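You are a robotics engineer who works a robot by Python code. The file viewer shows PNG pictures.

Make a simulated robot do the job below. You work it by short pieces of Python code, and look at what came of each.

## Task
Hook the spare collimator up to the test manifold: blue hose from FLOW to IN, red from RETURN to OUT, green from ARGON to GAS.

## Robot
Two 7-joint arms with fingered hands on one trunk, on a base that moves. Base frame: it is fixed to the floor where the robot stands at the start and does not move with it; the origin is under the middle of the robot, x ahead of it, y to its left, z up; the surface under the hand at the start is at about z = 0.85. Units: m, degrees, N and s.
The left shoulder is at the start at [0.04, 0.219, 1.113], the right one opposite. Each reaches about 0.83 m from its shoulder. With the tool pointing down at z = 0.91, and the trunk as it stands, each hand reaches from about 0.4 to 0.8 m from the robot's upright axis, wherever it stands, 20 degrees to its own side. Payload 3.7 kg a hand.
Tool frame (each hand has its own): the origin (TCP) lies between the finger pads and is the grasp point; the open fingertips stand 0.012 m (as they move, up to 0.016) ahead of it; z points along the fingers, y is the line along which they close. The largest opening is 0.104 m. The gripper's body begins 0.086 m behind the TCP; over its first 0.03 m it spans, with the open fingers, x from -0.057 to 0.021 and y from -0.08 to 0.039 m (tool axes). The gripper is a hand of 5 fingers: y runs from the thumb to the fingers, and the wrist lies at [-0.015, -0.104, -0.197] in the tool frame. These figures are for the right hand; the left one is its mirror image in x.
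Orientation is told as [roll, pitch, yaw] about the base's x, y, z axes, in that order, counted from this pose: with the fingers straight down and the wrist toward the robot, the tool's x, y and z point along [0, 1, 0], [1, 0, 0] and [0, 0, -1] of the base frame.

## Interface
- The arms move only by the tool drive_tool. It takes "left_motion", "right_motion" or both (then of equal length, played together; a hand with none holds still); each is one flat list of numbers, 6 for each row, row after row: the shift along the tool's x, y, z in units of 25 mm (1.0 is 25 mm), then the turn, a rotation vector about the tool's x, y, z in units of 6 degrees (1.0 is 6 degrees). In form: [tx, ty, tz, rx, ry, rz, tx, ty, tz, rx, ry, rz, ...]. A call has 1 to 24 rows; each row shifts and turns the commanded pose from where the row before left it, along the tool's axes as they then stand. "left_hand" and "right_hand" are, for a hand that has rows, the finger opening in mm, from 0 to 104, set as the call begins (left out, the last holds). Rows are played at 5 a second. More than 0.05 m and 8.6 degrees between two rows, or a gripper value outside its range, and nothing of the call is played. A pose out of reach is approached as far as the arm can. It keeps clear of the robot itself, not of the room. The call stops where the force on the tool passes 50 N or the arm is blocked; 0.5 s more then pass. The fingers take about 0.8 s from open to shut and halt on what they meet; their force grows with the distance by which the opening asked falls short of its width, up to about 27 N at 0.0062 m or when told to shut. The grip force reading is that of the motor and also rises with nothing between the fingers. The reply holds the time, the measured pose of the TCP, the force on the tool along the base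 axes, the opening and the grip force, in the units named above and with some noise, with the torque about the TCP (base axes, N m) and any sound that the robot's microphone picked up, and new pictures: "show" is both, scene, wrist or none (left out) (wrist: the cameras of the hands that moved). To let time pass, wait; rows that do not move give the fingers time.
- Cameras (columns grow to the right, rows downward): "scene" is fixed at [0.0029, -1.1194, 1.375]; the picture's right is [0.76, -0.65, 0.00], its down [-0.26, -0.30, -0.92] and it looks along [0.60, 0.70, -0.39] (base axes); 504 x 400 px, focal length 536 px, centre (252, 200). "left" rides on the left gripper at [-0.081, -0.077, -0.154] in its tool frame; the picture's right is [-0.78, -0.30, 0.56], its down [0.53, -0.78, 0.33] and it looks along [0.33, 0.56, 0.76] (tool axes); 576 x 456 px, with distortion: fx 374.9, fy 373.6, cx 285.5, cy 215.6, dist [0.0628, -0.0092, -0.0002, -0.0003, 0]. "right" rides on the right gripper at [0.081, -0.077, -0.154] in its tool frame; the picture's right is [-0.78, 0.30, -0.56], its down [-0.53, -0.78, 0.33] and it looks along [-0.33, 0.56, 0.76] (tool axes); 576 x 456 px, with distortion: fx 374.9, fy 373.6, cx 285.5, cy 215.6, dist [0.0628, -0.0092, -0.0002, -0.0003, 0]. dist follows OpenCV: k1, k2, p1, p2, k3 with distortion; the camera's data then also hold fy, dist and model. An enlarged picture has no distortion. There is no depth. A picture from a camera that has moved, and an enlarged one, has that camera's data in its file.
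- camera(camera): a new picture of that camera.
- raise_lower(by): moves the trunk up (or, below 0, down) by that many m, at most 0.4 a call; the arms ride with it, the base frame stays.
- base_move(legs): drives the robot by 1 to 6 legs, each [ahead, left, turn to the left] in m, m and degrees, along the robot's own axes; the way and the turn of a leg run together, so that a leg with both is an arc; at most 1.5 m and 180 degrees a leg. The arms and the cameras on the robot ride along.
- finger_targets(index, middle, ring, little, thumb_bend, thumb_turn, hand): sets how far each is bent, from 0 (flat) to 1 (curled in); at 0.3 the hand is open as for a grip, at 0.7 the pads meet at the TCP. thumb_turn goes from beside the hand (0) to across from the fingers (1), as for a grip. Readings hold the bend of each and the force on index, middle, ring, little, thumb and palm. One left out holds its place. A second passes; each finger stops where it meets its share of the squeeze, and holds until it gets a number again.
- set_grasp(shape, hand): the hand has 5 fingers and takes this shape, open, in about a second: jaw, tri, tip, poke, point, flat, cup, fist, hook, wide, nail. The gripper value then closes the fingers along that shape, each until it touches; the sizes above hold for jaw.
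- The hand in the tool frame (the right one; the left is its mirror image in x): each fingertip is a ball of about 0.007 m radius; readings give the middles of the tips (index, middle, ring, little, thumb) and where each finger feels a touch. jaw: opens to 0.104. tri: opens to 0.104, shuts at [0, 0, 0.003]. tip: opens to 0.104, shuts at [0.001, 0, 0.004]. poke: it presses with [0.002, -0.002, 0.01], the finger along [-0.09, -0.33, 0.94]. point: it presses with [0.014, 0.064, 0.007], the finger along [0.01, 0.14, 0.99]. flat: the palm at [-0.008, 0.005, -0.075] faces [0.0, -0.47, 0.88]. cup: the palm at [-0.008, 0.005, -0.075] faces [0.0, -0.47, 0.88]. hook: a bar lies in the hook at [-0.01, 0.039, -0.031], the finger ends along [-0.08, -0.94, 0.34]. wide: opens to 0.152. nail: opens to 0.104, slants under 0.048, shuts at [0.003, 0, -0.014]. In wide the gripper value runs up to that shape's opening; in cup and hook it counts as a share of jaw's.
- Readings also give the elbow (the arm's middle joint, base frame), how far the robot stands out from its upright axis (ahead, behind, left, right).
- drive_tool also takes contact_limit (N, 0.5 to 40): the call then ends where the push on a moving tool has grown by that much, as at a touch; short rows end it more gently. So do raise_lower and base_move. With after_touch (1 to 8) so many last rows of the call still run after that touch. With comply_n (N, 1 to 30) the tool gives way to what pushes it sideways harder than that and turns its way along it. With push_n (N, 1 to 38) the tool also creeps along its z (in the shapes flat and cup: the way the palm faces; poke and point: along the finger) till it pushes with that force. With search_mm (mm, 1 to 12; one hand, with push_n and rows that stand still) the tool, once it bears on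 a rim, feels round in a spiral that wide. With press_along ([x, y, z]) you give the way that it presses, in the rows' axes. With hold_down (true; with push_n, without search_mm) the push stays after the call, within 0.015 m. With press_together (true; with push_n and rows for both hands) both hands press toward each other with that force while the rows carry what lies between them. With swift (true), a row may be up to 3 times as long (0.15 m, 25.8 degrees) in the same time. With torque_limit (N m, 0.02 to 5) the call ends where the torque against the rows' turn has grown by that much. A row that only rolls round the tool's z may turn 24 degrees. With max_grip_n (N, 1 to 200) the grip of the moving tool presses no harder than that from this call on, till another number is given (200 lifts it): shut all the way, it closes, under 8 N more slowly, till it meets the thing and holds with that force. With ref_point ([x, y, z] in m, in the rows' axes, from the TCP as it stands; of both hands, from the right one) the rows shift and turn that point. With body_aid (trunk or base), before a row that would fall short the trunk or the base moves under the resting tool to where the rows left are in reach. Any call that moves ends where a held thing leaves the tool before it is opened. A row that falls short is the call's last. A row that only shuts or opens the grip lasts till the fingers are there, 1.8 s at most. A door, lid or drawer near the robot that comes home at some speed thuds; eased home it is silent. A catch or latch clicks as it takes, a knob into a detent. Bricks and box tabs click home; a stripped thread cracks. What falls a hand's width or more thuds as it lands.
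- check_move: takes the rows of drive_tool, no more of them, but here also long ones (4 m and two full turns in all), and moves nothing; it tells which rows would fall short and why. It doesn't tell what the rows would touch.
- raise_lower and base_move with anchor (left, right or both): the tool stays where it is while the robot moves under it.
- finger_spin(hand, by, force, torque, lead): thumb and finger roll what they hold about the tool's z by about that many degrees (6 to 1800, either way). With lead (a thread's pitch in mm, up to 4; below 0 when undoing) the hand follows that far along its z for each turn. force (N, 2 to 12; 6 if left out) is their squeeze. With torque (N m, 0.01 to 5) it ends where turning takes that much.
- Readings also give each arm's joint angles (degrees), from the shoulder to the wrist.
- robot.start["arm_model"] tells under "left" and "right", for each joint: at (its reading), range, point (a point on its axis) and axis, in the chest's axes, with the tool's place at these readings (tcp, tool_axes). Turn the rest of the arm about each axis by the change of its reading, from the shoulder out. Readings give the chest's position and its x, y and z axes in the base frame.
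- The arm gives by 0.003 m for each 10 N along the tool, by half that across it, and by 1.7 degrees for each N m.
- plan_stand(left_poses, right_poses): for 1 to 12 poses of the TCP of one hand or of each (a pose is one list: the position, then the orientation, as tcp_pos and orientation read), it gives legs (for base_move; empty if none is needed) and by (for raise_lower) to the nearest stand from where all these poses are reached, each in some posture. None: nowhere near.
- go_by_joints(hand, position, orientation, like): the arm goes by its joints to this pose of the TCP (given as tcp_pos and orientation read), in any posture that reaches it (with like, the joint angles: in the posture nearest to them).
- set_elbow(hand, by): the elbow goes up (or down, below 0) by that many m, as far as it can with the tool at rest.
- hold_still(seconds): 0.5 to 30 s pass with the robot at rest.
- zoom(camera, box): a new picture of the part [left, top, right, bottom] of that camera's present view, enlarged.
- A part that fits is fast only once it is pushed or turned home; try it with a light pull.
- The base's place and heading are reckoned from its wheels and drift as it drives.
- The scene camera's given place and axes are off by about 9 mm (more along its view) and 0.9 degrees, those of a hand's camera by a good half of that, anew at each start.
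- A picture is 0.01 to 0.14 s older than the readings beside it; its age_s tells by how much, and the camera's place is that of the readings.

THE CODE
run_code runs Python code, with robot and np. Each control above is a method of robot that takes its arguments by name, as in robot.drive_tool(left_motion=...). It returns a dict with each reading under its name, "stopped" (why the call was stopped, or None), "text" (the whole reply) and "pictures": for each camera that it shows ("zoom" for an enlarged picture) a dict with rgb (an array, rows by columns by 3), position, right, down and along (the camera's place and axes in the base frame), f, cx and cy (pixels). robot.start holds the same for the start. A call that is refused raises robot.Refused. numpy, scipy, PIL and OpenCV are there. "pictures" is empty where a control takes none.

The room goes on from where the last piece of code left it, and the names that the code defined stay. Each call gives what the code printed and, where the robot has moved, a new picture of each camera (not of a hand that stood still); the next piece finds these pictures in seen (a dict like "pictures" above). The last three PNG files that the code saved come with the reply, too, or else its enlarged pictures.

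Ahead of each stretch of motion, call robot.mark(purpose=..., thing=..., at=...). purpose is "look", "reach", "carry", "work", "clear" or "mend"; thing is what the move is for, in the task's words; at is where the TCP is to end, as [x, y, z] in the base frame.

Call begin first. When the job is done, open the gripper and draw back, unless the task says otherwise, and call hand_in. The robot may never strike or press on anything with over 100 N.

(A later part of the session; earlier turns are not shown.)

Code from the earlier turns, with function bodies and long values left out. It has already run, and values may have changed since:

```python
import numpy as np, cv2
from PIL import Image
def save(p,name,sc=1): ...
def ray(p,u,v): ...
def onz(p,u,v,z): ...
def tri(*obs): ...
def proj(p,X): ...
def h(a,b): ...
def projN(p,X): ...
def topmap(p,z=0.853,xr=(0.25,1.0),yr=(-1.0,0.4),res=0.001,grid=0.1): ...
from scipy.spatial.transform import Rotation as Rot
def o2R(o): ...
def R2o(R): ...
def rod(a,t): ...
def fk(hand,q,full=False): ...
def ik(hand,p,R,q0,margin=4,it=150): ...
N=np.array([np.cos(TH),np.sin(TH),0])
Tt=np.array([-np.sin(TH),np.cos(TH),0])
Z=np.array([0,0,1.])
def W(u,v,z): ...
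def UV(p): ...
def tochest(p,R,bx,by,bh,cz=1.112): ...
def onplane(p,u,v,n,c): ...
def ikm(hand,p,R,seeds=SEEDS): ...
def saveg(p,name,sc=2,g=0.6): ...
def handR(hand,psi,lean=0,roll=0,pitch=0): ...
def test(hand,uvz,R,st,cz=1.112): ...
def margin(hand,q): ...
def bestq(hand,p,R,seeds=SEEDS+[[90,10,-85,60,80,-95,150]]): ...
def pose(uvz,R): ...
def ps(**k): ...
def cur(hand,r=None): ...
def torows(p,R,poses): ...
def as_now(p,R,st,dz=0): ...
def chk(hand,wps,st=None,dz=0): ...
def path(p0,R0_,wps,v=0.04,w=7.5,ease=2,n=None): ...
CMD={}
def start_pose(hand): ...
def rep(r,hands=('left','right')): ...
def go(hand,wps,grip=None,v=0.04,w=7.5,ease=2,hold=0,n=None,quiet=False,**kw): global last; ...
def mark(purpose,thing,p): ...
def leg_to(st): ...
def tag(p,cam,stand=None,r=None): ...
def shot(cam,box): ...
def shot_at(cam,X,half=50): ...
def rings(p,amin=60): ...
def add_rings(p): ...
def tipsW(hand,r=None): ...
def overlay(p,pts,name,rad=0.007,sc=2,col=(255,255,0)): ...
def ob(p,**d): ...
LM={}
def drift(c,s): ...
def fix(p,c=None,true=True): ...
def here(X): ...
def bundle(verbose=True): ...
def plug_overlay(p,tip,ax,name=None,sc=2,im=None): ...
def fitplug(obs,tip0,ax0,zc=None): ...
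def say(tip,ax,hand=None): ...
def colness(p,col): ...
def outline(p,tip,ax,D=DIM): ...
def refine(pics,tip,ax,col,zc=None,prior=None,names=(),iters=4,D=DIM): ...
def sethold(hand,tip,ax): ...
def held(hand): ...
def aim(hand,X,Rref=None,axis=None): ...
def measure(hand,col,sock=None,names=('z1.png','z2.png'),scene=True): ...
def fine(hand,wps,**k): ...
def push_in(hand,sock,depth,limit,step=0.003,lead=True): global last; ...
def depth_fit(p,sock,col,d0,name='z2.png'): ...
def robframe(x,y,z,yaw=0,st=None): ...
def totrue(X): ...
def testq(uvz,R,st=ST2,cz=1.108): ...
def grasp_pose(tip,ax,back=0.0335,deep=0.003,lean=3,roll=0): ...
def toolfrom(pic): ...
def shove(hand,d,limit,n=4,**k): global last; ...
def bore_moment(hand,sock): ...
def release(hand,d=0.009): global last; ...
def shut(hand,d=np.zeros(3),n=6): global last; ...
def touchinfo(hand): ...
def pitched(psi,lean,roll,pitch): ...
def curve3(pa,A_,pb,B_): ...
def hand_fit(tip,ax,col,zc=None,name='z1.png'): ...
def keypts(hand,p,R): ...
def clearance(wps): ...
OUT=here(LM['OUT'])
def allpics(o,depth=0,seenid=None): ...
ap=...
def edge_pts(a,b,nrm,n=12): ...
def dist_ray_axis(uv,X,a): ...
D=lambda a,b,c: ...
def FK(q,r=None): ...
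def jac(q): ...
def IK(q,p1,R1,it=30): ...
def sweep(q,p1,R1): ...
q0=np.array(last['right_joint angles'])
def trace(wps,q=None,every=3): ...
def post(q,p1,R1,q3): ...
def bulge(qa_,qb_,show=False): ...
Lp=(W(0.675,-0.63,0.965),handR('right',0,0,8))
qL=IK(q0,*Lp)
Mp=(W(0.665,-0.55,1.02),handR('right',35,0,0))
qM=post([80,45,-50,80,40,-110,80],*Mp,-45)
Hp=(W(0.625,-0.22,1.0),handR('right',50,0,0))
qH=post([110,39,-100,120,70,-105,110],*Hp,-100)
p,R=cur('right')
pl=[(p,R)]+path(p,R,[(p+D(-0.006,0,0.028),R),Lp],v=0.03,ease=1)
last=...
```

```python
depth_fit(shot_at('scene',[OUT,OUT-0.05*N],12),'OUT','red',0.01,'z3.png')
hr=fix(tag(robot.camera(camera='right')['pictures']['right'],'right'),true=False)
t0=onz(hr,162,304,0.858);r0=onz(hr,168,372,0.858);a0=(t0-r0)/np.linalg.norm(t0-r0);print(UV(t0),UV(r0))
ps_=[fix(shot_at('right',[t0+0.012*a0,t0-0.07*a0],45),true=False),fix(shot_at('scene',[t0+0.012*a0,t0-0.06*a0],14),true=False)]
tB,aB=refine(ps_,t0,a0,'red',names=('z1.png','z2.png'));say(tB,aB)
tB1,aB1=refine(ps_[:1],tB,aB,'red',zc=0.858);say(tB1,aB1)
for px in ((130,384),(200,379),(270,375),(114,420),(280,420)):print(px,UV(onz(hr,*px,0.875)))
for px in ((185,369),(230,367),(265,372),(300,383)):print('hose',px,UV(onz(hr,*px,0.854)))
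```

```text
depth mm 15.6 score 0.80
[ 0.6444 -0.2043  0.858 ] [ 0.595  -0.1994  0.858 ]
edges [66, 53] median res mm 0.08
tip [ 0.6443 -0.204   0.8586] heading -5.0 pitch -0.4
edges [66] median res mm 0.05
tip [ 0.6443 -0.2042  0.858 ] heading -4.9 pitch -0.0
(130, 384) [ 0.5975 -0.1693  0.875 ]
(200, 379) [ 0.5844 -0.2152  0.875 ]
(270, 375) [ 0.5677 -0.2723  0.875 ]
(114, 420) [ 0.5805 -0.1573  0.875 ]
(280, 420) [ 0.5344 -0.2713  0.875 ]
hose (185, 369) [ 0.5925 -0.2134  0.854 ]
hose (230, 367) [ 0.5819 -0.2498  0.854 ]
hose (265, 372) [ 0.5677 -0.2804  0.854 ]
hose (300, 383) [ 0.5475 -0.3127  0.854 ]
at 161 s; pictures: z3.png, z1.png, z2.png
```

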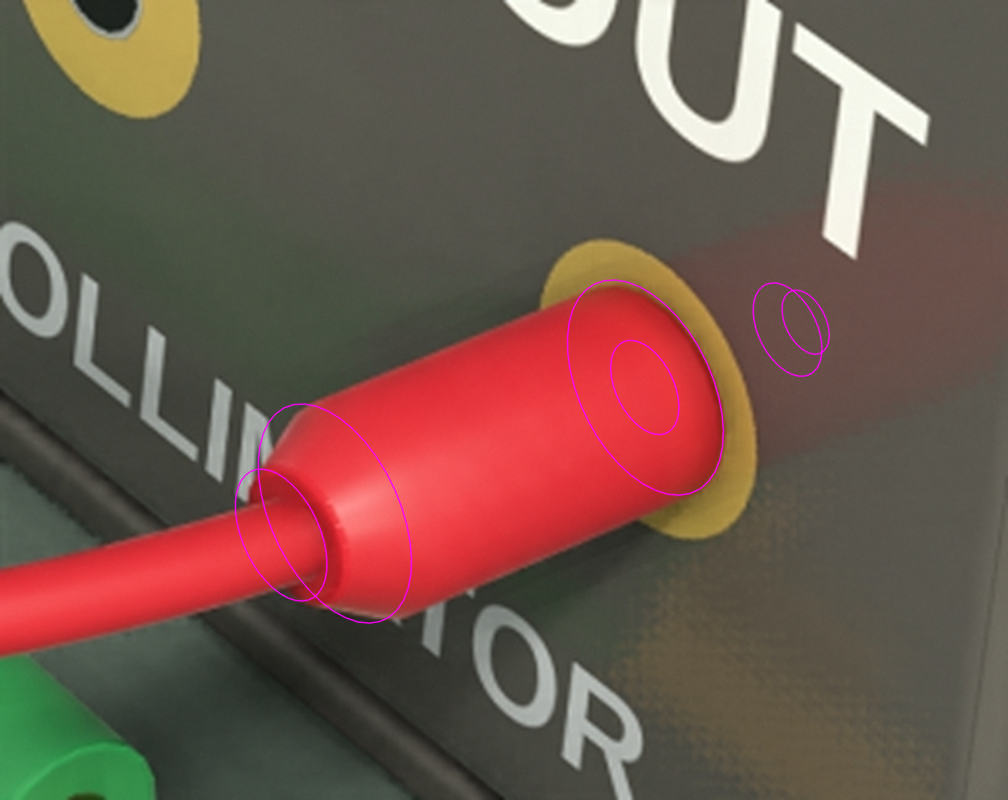

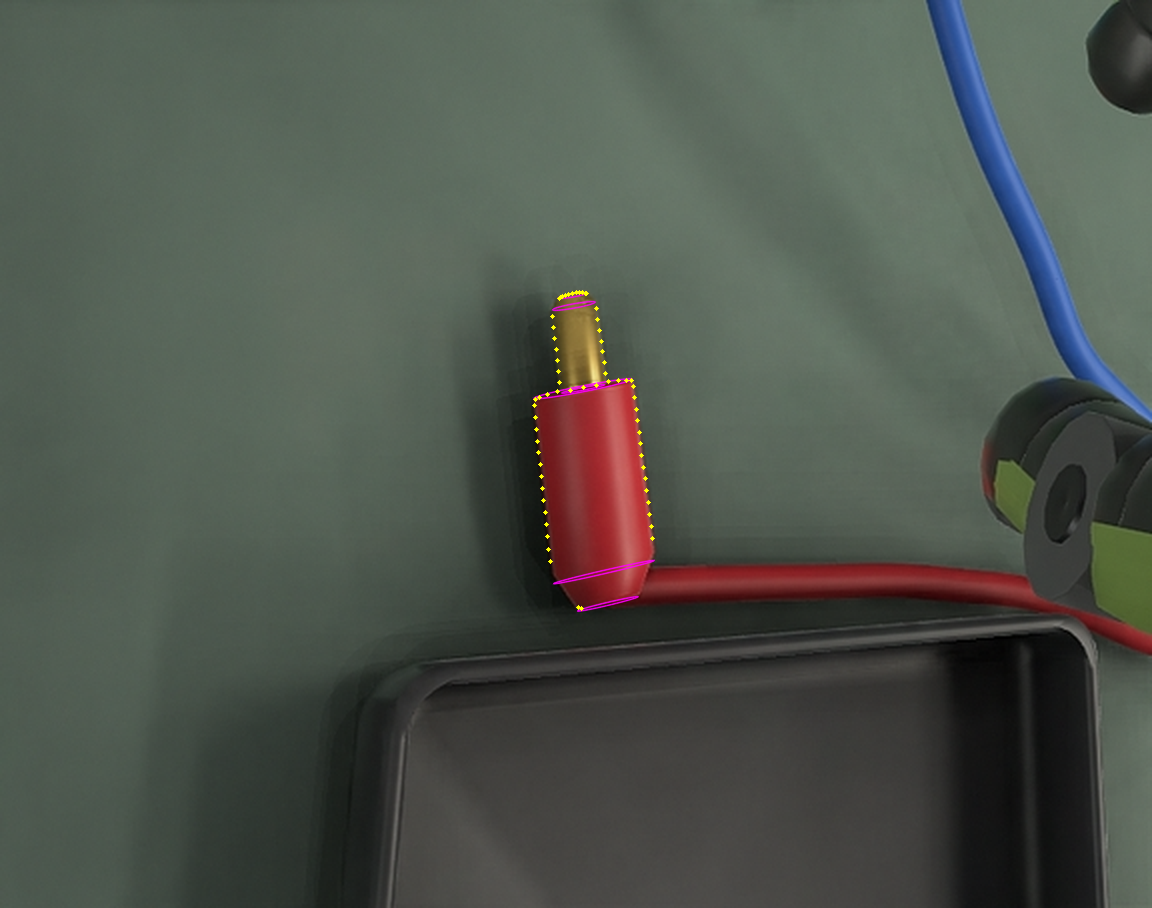

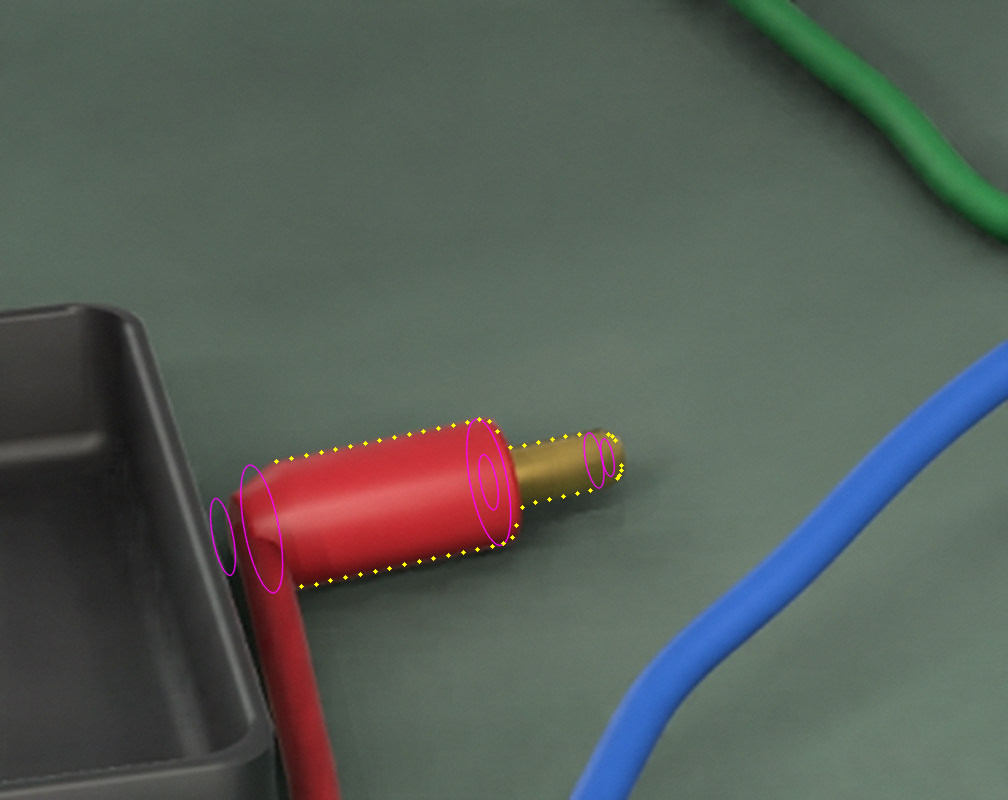

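```python
gp=tB1-0.0345*aB1
mark('reach','red hose, other plug',gp+0.004*Z)
last=robot.set_grasp(shape='tri',hand='right');rep(last,('right',));print(last['right_fingertips'],{k:v for k,v in last.items() if 'bend' in k})
save(shot_at('scene',[cur('right')[0],cur('right')[0]+0.1*Z],40),'z2.png',2)
```

```text
t 161.8 stopped None
right uvz [ 0.6249 -0.2208  1.0008] ori [0.0, 0.0, -52.0] F(uvz) [0.5 0.5 0.3] grip 0.0968 0.1 
   q [113.4, 35.5, -100.0, 116.8, 75.3, -101.6, 114.6] elbow [ 0.4455 -0.4428  1.2177] ff [0.0, 0.1, 0.0, 0.0, 0.0, 0.1]
[[0.0089, 0.0585, 0.0033], [-0.009, 0.0571, 0.0037], [-0.0243, -0.0072, -0.051], [-0.0373, -0.0087, -0.0577], [-0.0003, -0.0597, 0.002]] {'left_bend': [0.56, 0.56, 0.56, 0.56, 0.56, 1.0], 'right_bend': [0.31, 0.3, 0.93, 0.93, 0.34, 0.98]}
at 162 s; pictures: scene, right, z2.png
```

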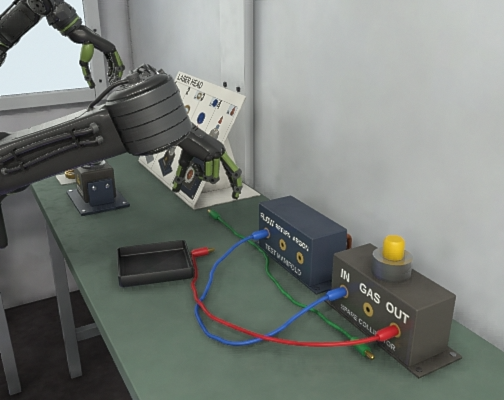

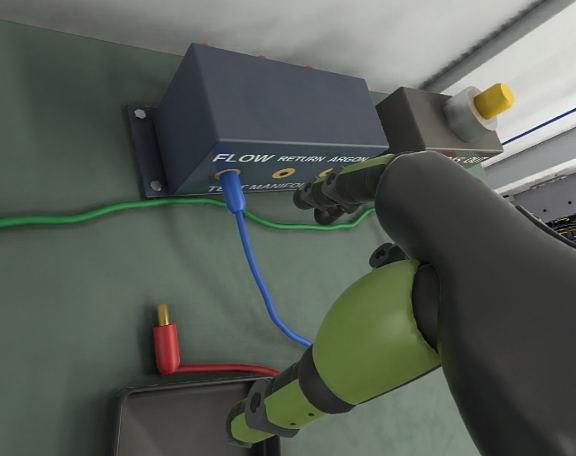

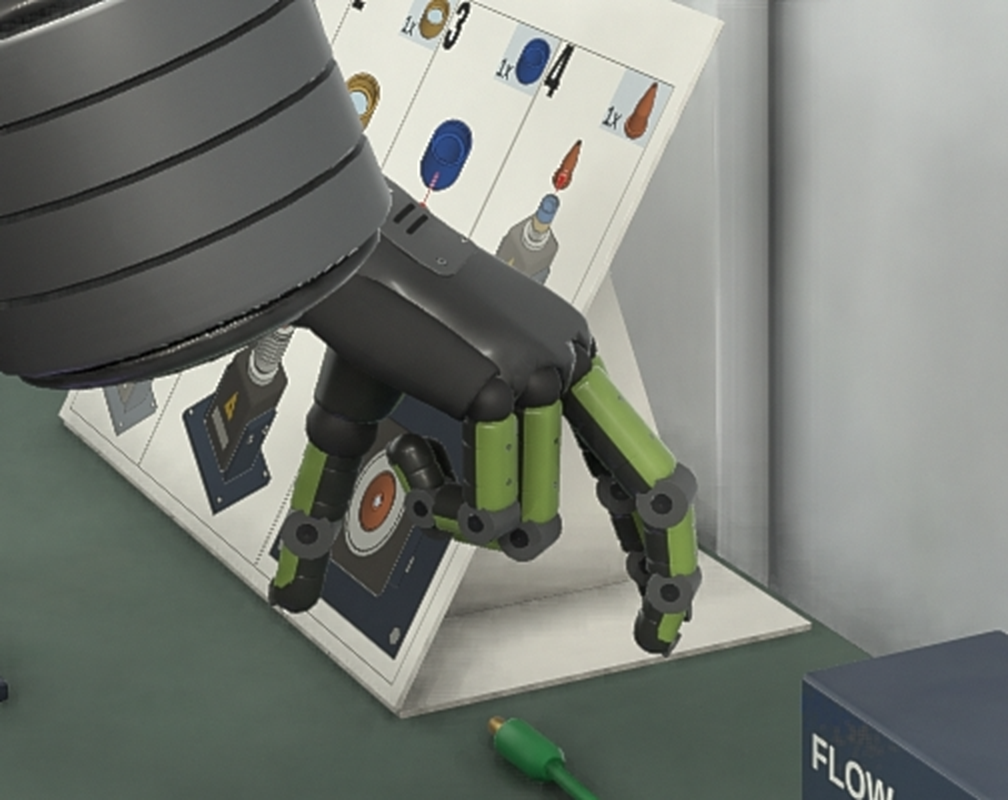

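```python
gp=tB1-0.036*aB1;Rg=handR('right',3,-1,-2)
hov=(gp+0.036*Z+0.003*N,Rg)
trace([hov,(gp+0.004*Z,Rg)]);print(chk('right',[hov,(gp+0.004*Z,Rg)]))
go('right',[(gp+0.08*Z+0.008*N,handR('right',18,-1,-2)),hov],grip=28,v=0.03)
print(last['right_fingertips'])
t,x=hand_fit(tB1,aB1,'red',zc=0.858)
save(robot.camera(camera='right')['pictures']['right'],'z2.png',2)
```

```text
0 [ 0.625 -0.219  1.001] [ 113.   35. -100.  116.   76. -102.  116.] elbow [ 0.448 -0.44   1.218]
3 [ 0.62  -0.209  0.977] [ 110.   27. -102.  110.   80. -110.  135.] elbow [ 0.474 -0.402  1.21 ]
6 [ 0.614 -0.202  0.918] [ 102.   21. -105.  102.   84. -113.  155.] elbow [ 0.498 -0.37   1.174]
9 [ 0.608 -0.201  0.862] [  96.   19. -108.   99.   83. -111.  163.] elbow [ 0.507 -0.359  1.14 ]
every row is in reach | right fingertips at the last pose, as now bent (base frame): [[0.553, -0.382, 0.86], [0.535, -0.379, 0.859], [0.531, -0.31, 0.916], [0.521, -0.307, 0.923], [0.563, -0.263, 0.857]]
t 166.4 stopped None
right uvz [ 0.6123 -0.2001  0.8937] ori [-1.1, -1.9, -99.1] F(uvz) [ 0.6  0.  -0.2] grip 0.0276 0.0 
   q [110.4, 14.2, -119.8, 99.0, 96.0, -101.1, 161.5] elbow [ 0.4973 -0.3394  1.2096] ff [0.0, 0.0, 0.0, 0.0, 0.0, 0.0]
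   right joints allow a turn about the tool's z of [40.0, -130.0]
   rows 9 err mm [ 0.9  1.1 -0.3] deg [ 0.1  0.1 -0.1]
[[0.0088, 0.0209, 0.0041], [-0.0088, 0.0211, 0.0039], [-0.0248, -0.0075, -0.0557], [-0.0361, -0.008, -0.0629], [0.0006, -0.0216, 0.0031]]
edges [61] median res mm 0.05
tip [ 0.644  -0.2045  0.858 ] heading -4.7 pitch -0.0
  in tool [32.2  4.8 35.3] [ 0.991  0.133 -0.015]
at 166 s; pictures: scene, right, z1.png, z2.png
```

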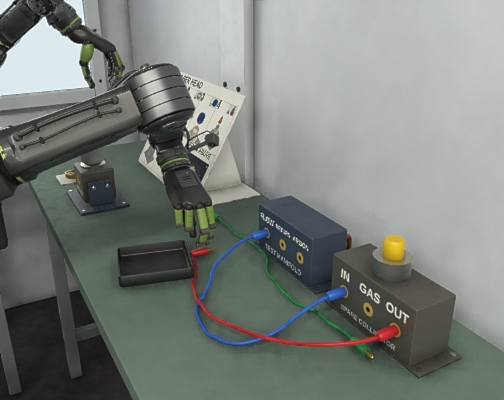

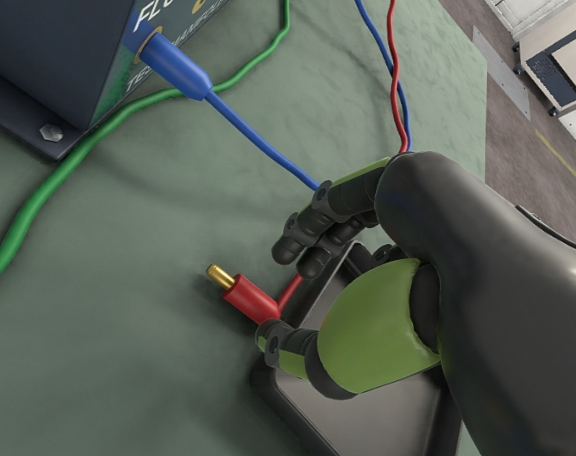

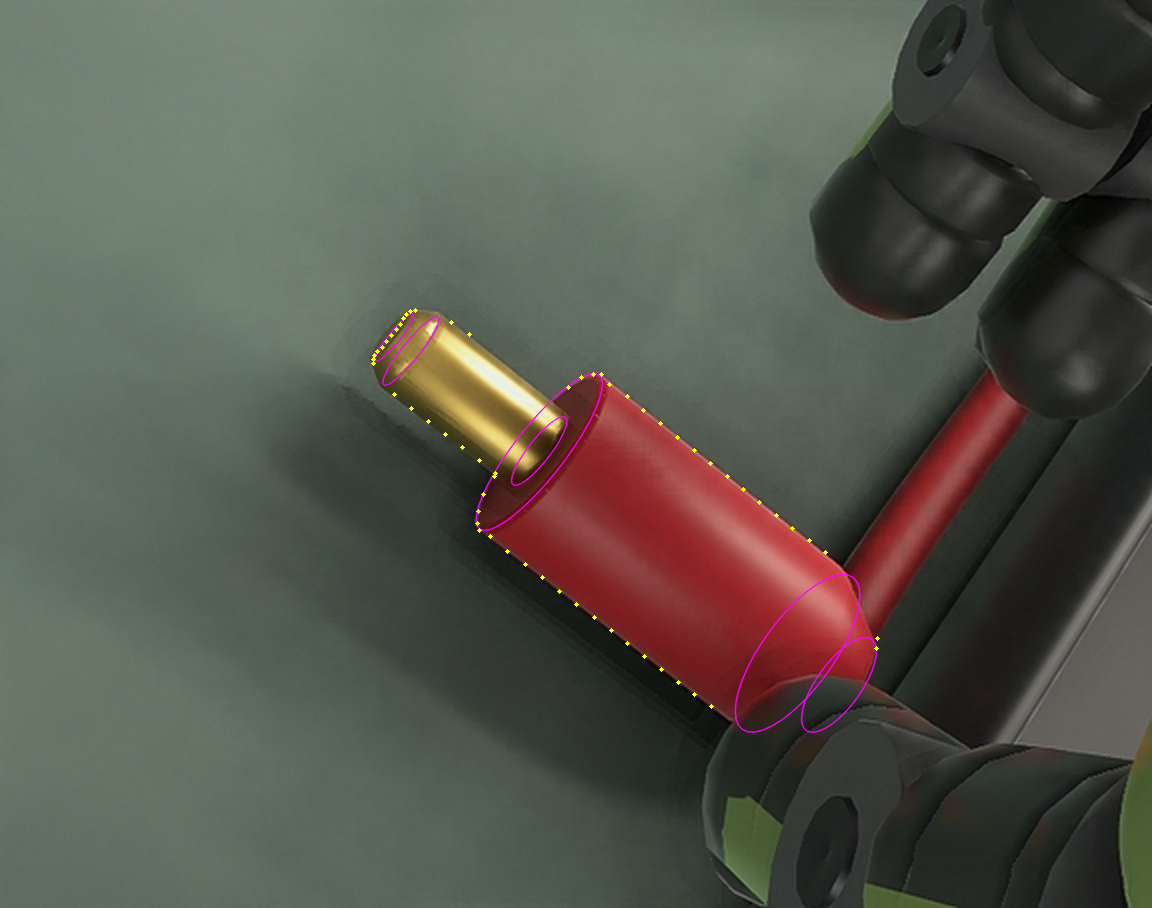

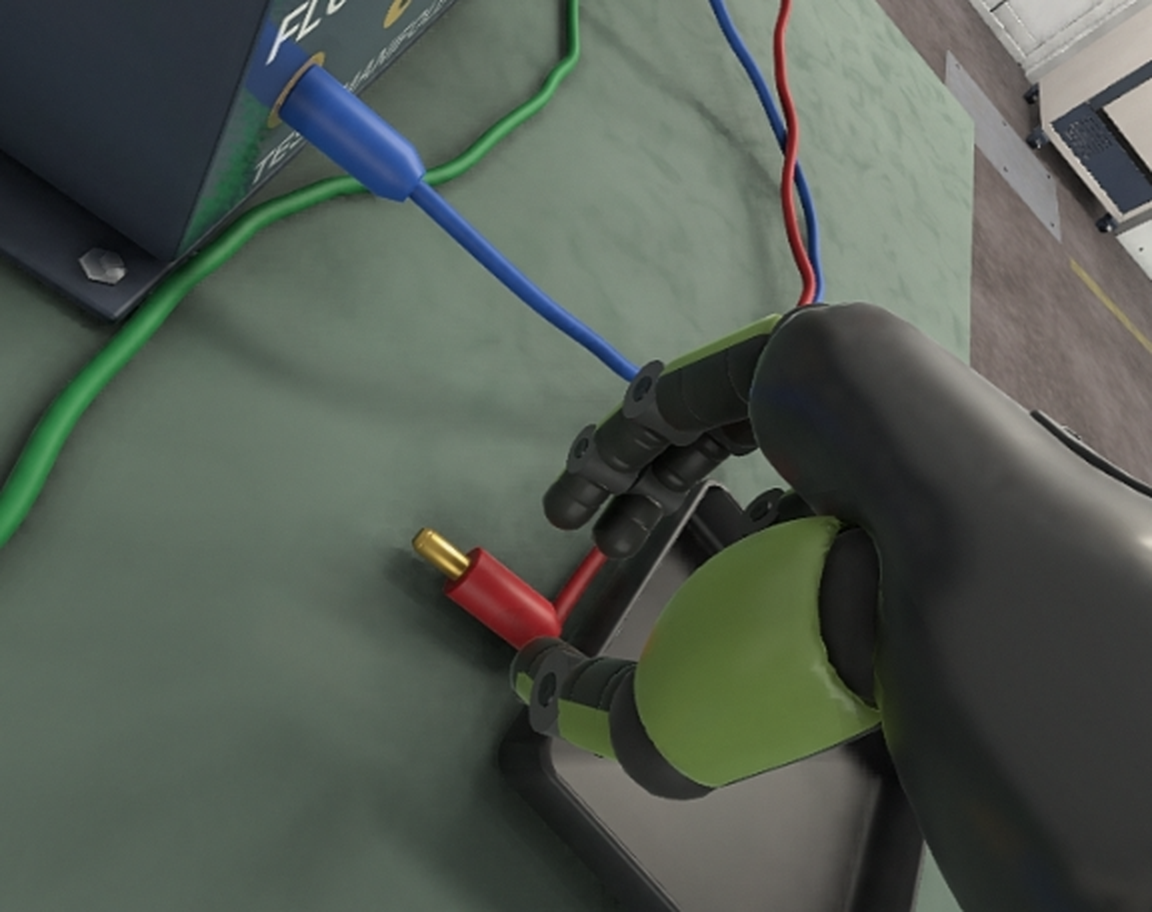

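```python
gp=t-0.0355*x
go('right',[(gp+0.012*Z,Rg),(gp+0.000*Z,Rg)],v=0.007,ease=1,contact_limit=3.5)
print(last['right_fingertips'])
save(shot_at('right',[t+0.012*x,t-0.07*x],40),'z1.png',2);save(shot_at('scene',[t+0.012*x,t-0.07*x+0.03*Z],20),'z2.png',2)
```

```text
t 168.5 stopped stopped in row 7 (right hand): the force on the tool changed by as much as was asked; the commanded pose now lies on the row's line, as far along as the tool got
right uvz [ 0.6091 -0.202   0.8639] ori [-1.1, -1.7, -99.1] F(uvz) [ 0.6 -0.2  0.9] grip 0.0285 0.0 
   q [107.8, 13.4, -122.2, 99.3, 94.1, -98.0, 163.6] elbow [ 0.5013 -0.3366  1.1974] ff [0.1, 0.0, 0.0, 0.0, 1.0, 0.0]
   right_touch [None, None, None, None, [0.0042, -0.026, 0.0112]]
   right joints allow a turn about the tool's z of [30.0, -130.0]
   stopped in row 7 (right hand) the force on the tool changed by as much as was asked; the commanded pose now lies on the row's line, as far along as the tool got
   rows 7 err mm [ 0.5 -0.5  5.9] deg [ 0.3  0.1 -0.1]
[[0.0088, 0.0209, 0.0041], [-0.0088, 0.0211, 0.0039], [-0.0248, -0.0075, -0.0557], [-0.0361, -0.008, -0.0629], [0.0006, -0.0216, 0.0031]]
at 169 s; pictures: scene, right, z1.png, z2.png
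```

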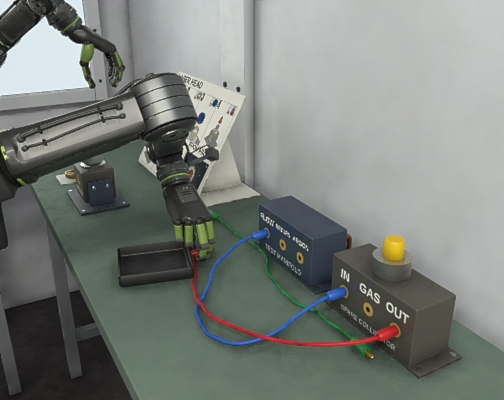

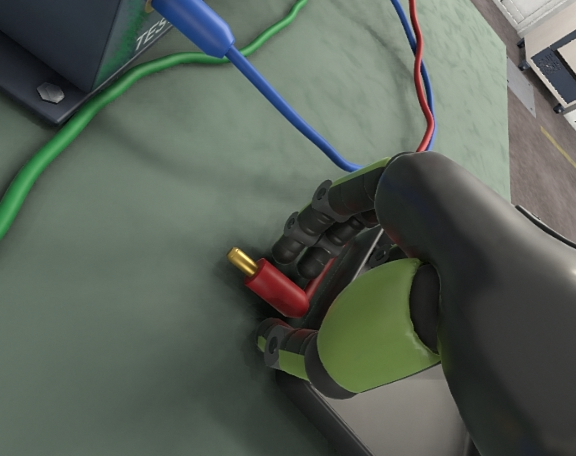

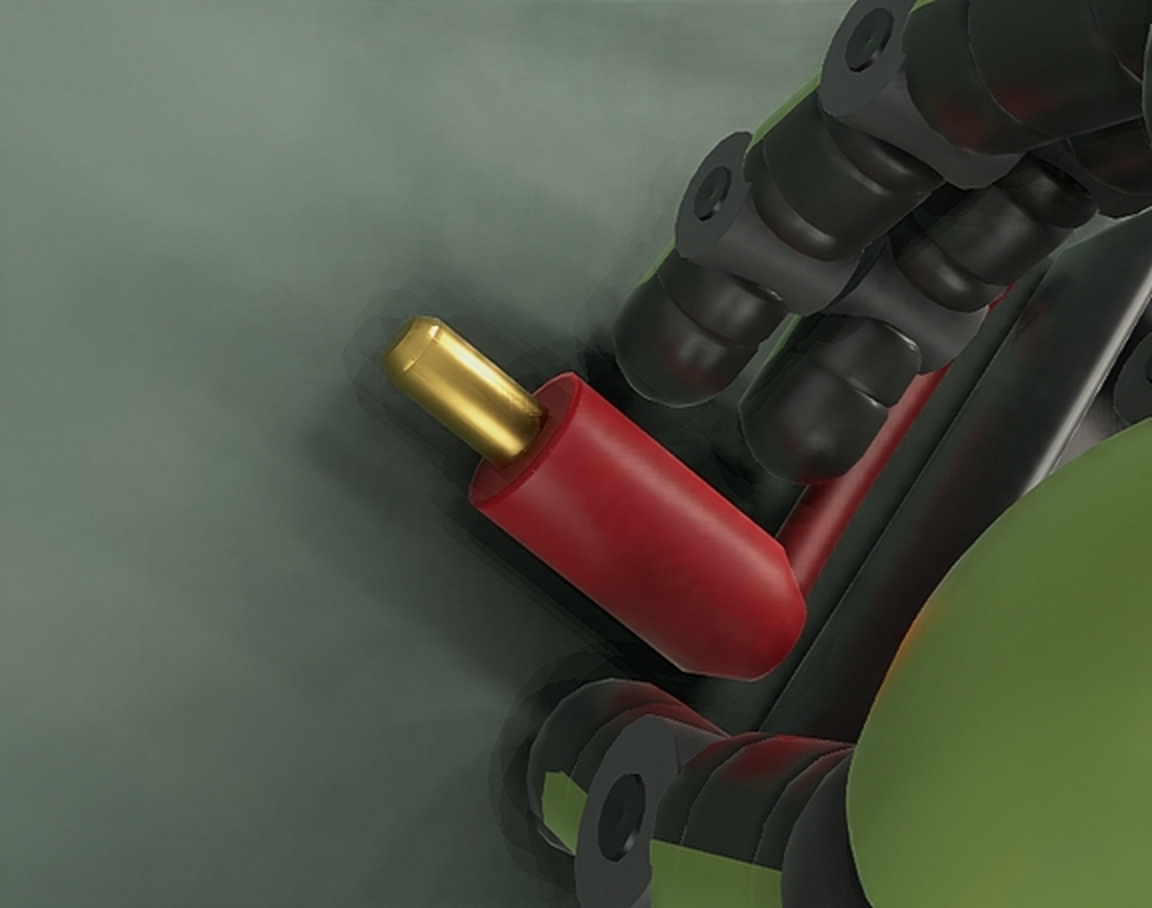

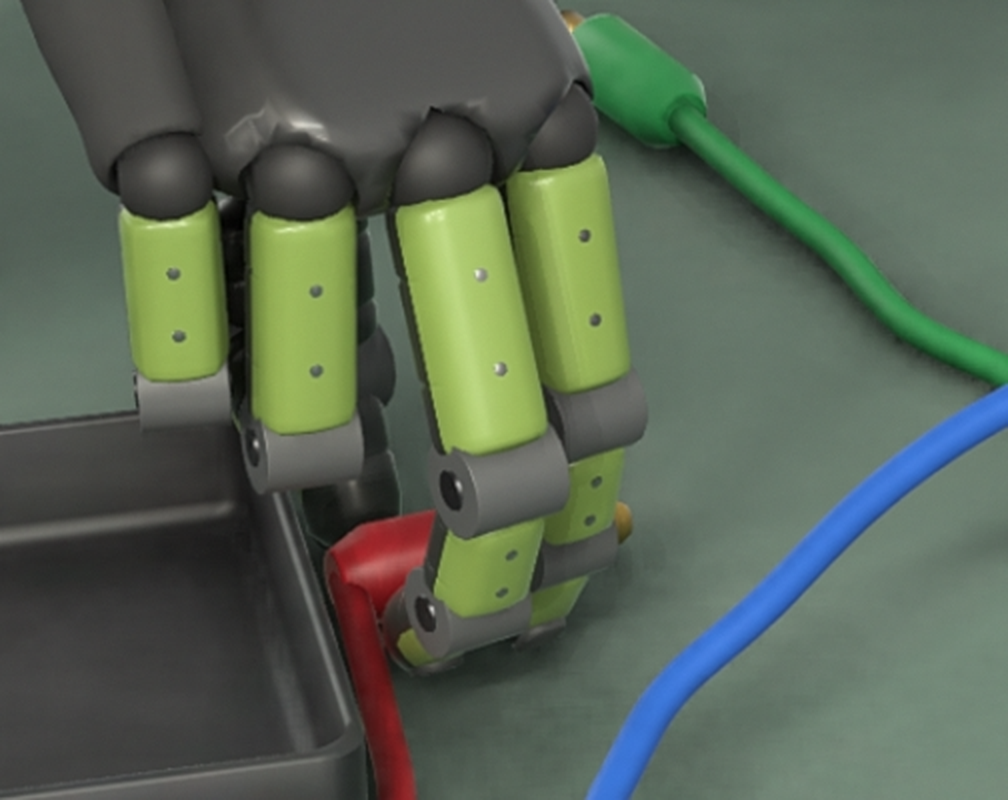

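```python
p,R=cur('right')
pl=[(p+D(0,0,d),R) for d in (-0.0005,-0.001,-0.0015,-0.0015,-0.0015,-0.0015,-0.0015)]
last=robot.drive_tool(right_motion=torows(p,R,pl),right_hand=0,max_grip_n=14);CMD.pop('right',None);rep(last,('right',));print(last['right_fingertips'])
t,x=hand_fit(t,handR('right',3)[:,0],'red',zc=0.858);sethold('right',t,x)
```

```text
t 170.7 stopped None
right uvz [ 0.6085 -0.2017  0.8636] ori [-1.1, -1.8, -99.0] F(uvz) [0.6 0.7 1.4] grip 0.0105 13.5 
   q [107.7, 13.4, -122.3, 99.4, 94.1, -98.0, 163.7] elbow [ 0.5052 -0.3372  1.1968] ff [5.5, 6.6, 0.0, 0.0, 14.1, 0.1]
   left_mean force [-0.23, -0.51, -0.14]
   right_mean force [0.26, 0.46, 1.65]
   right_touch [[0.0097, 0.0086, 0.0047], [-0.0075, 0.0041, 0.0043], None, None, [-0.0011, -0.0109, 0.0027]]
   right joints allow a turn about the tool's z of [30.0, -130.0]
[[0.009, 0.0117, 0.0032], [-0.0077, 0.0079, 0.0039], [-0.0241, -0.0067, -0.0628], [-0.0353, -0.007, -0.0682], [0.0, -0.016, 0.0025]]
edges [60] median res mm 0.07
tip [ 0.6408 -0.2051  0.858 ] heading -10.8 pitch 0.0
  in tool [32.1  4.9  5.1] [ 0.971  0.238 -0.011]
at 171 s; pictures: scene, right, z1.png
```

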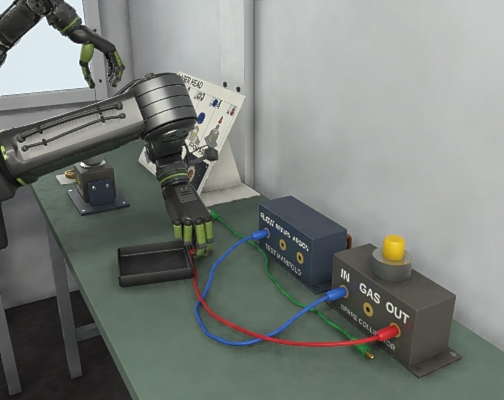

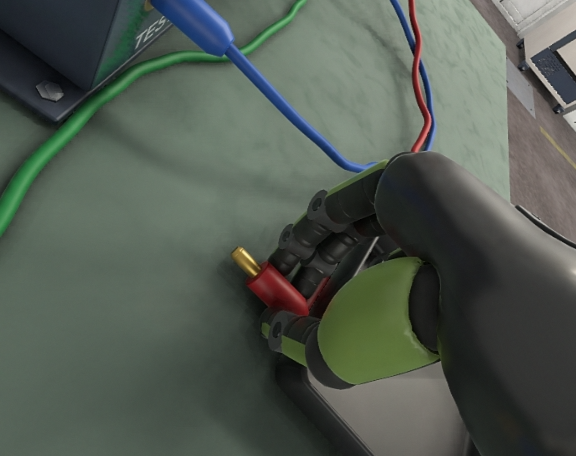

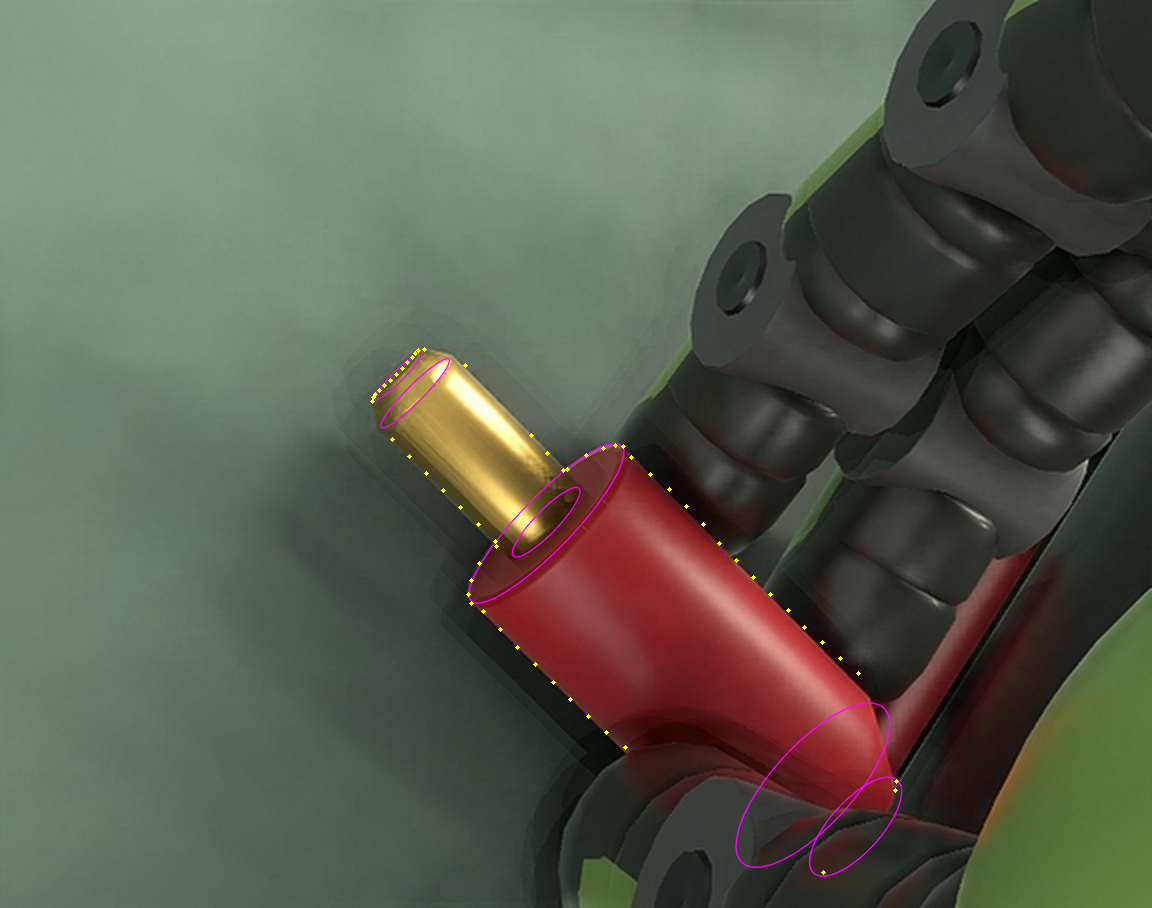

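```python
def camA(q):return np.stack([q['right'],q['down'],q['along']],1)
CT=[]
def add_ct(a):
    q=fix(a,true=False);p_,R_=a['tcp'];x=(R_.T@(q['position']-p_),R_.T@camA(q))
    if all(np.linalg.norm(x[0]-y[0])>1e-5 for y in CT):CT.append(x)
for a in ap:add_ct(a)
def incam(tip,ax):
    a=tag(robot.camera(camera='right')['pictures']['right'],'right');add_ct(a);q=fix(a,true=False)
    return camA(q).T@(tip-q['position']),camA(q).T@ax
def cam2tool(tc,ac):
    c=np.mean([x[0] for x in CT],0);A=Rot.from_matrix(np.array([x[1] for x in CT])).mean().as_matrix()
    return c+A@tc,A@ac
C0=incam(t,x);print(C0,cam2tool(*C0),len(CT))
RET=here(LM['RETURN']);print(UV(RET))
pre=aim('right',RET-0.052*N+0.004*Z,handR('right',14,0,0))
p,R=cur('right')
wps=[(p+D(0.012,0,0.025),R),(W(0.64,-0.235,0.945),handR('right',7,0,0)),(W(0.648,-0.30,0.94),handR('right',12,0,0)),pre]
print(UV(pre[0]),chk('right',wps))
mark('carry','red hose plug to RETURN',aim('right',RET,handR('right',14,0,0))[0])
go('right',wps,v=0.02)
print(last['right_fingertips'])
save(robot.camera(camera='scene')['pictures']['scene'],'s.png',2)
```

```text
(array([-0.0252,  0.0174,  0.1859]), array([-0.6768, -0.7098, -0.1954])) (array([0.0342, 0.0057, 0.0024]), array([ 0.9719,  0.2352, -0.0119])) 10
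[ 0.7355 -0.3247  0.9007]
[ 0.6512 -0.3276  0.9102] every row is in reach | right fingertips at the last pose, as now bent (base frame): [[0.579, -0.467, 0.905], [0.562, -0.463, 0.905], [0.546, -0.449, 0.972], [0.534, -0.449, 0.977], [0.569, -0.439, 0.906]]
t 174.3 stopped None
right uvz [ 0.6534 -0.3285  0.9073] ori [-0.4, -0.1, -88.2] F(uvz) [-0.3 -0.7 -0.1] grip 0.0103 13.6 
   q [116.1, 34.5, -126.4, 103.7, 81.2, -92.8, 137.4] elbow [ 0.4436 -0.4397  1.2226] ff [5.3, 7.9, 0.0, 0.0, 13.1, 0.1]
   right_touch [[0.0101, 0.0081, 0.003], [-0.0066, 0.0045, 0.0037], None, None, [-0.0015, -0.0109, 0.003]]
   right joints allow a turn about the tool's z of [70.0, -280.0]
   rows 13 err mm [ 2.2 -0.9 -2.9] deg [-0.2 -0.2  0. ]
[[0.009, 0.0117, 0.0032], [-0.0074, 0.0082, 0.0056], [-0.0254, -0.0044, -0.0661], [-0.0367, -0.0063, -0.0706], [0.0, -0.016, 0.0025]]
at 174 s; pictures: scene, right, s.png
```

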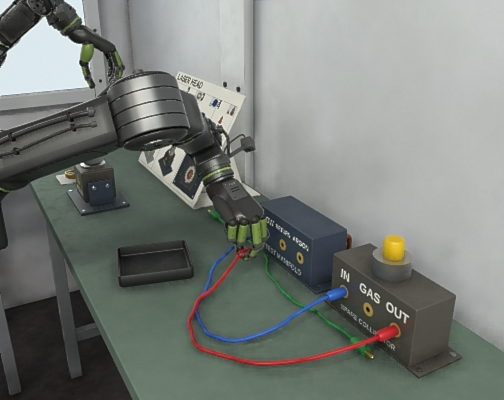

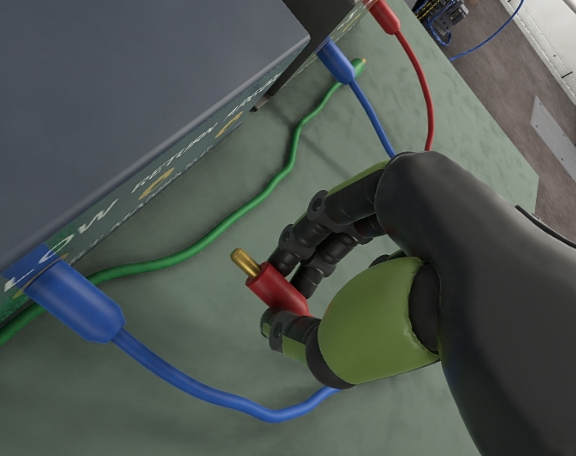

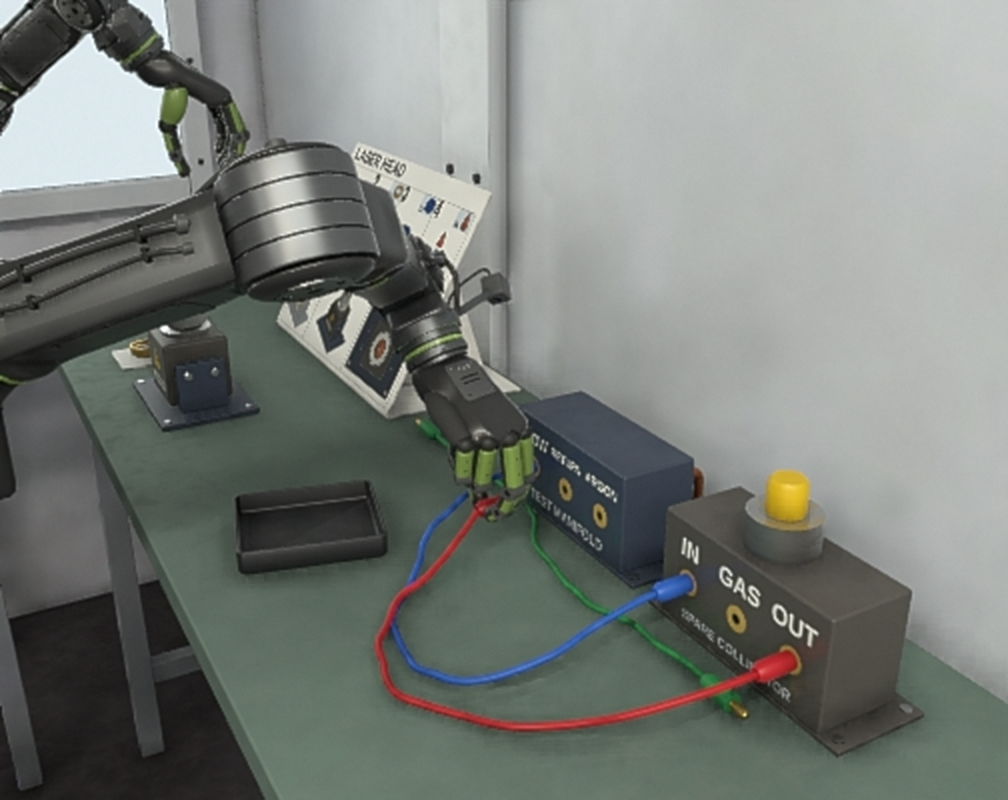

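```python
tip,ax=held('right')
qp=fix(shot_at('right',[tip+0.012*ax,tip-0.06*ax],30),true=False)
qs=fix(shot_at('scene',[tip+0.012*ax,tip-0.06*ax],14),true=False)
# the plug as it was in the camera's frame at the pick
tc=qp['position']+camA(qp)@C0[0];ac=camA(qp)@C0[1];say(tc,ac)
t1,a1=refine([qp],tc,ac,'red',names=('z1.png',));say(t1,a1)
t2,a2=refine([qp,qs],t1,a1,'red',names=('z1.png','z2.png'));say(t2,a2)
qk=fix(shot_at('right',[RET],45),true=False)
im=np.array(Image.fromarray(qk['rgb']).resize((1152,908),Image.LANCZOS))
for r in (0.004,0.012):
    uv=np.array([proj(qk,RET+r*(np.cos(a)*Tt+np.sin(a)*Z)) for a in np.linspace(0,2*np.pi,40)])*2+.5;cv2.polylines(im,[(uv*16).astype('i4')],True,(255,0,255),1,cv2.LINE_AA,4)
Image.fromarray(im).save('z3.png');print(UV(qk['position']))
```

```text
tip [ 0.6854 -0.3247  0.9054] heading 0.0 pitch 0.4
edges [62] median res mm 0.09
tip [ 0.6849 -0.3245  0.9044] heading 2.4 pitch 1.4
edges [62, 16] median res mm 0.10
tip [ 0.685  -0.3241  0.905 ] heading 2.1 pitch 0.9
[ 0.7159 -0.232   1.0666]
at 174 s; pictures: z1.png, z2.png, z3.png
```

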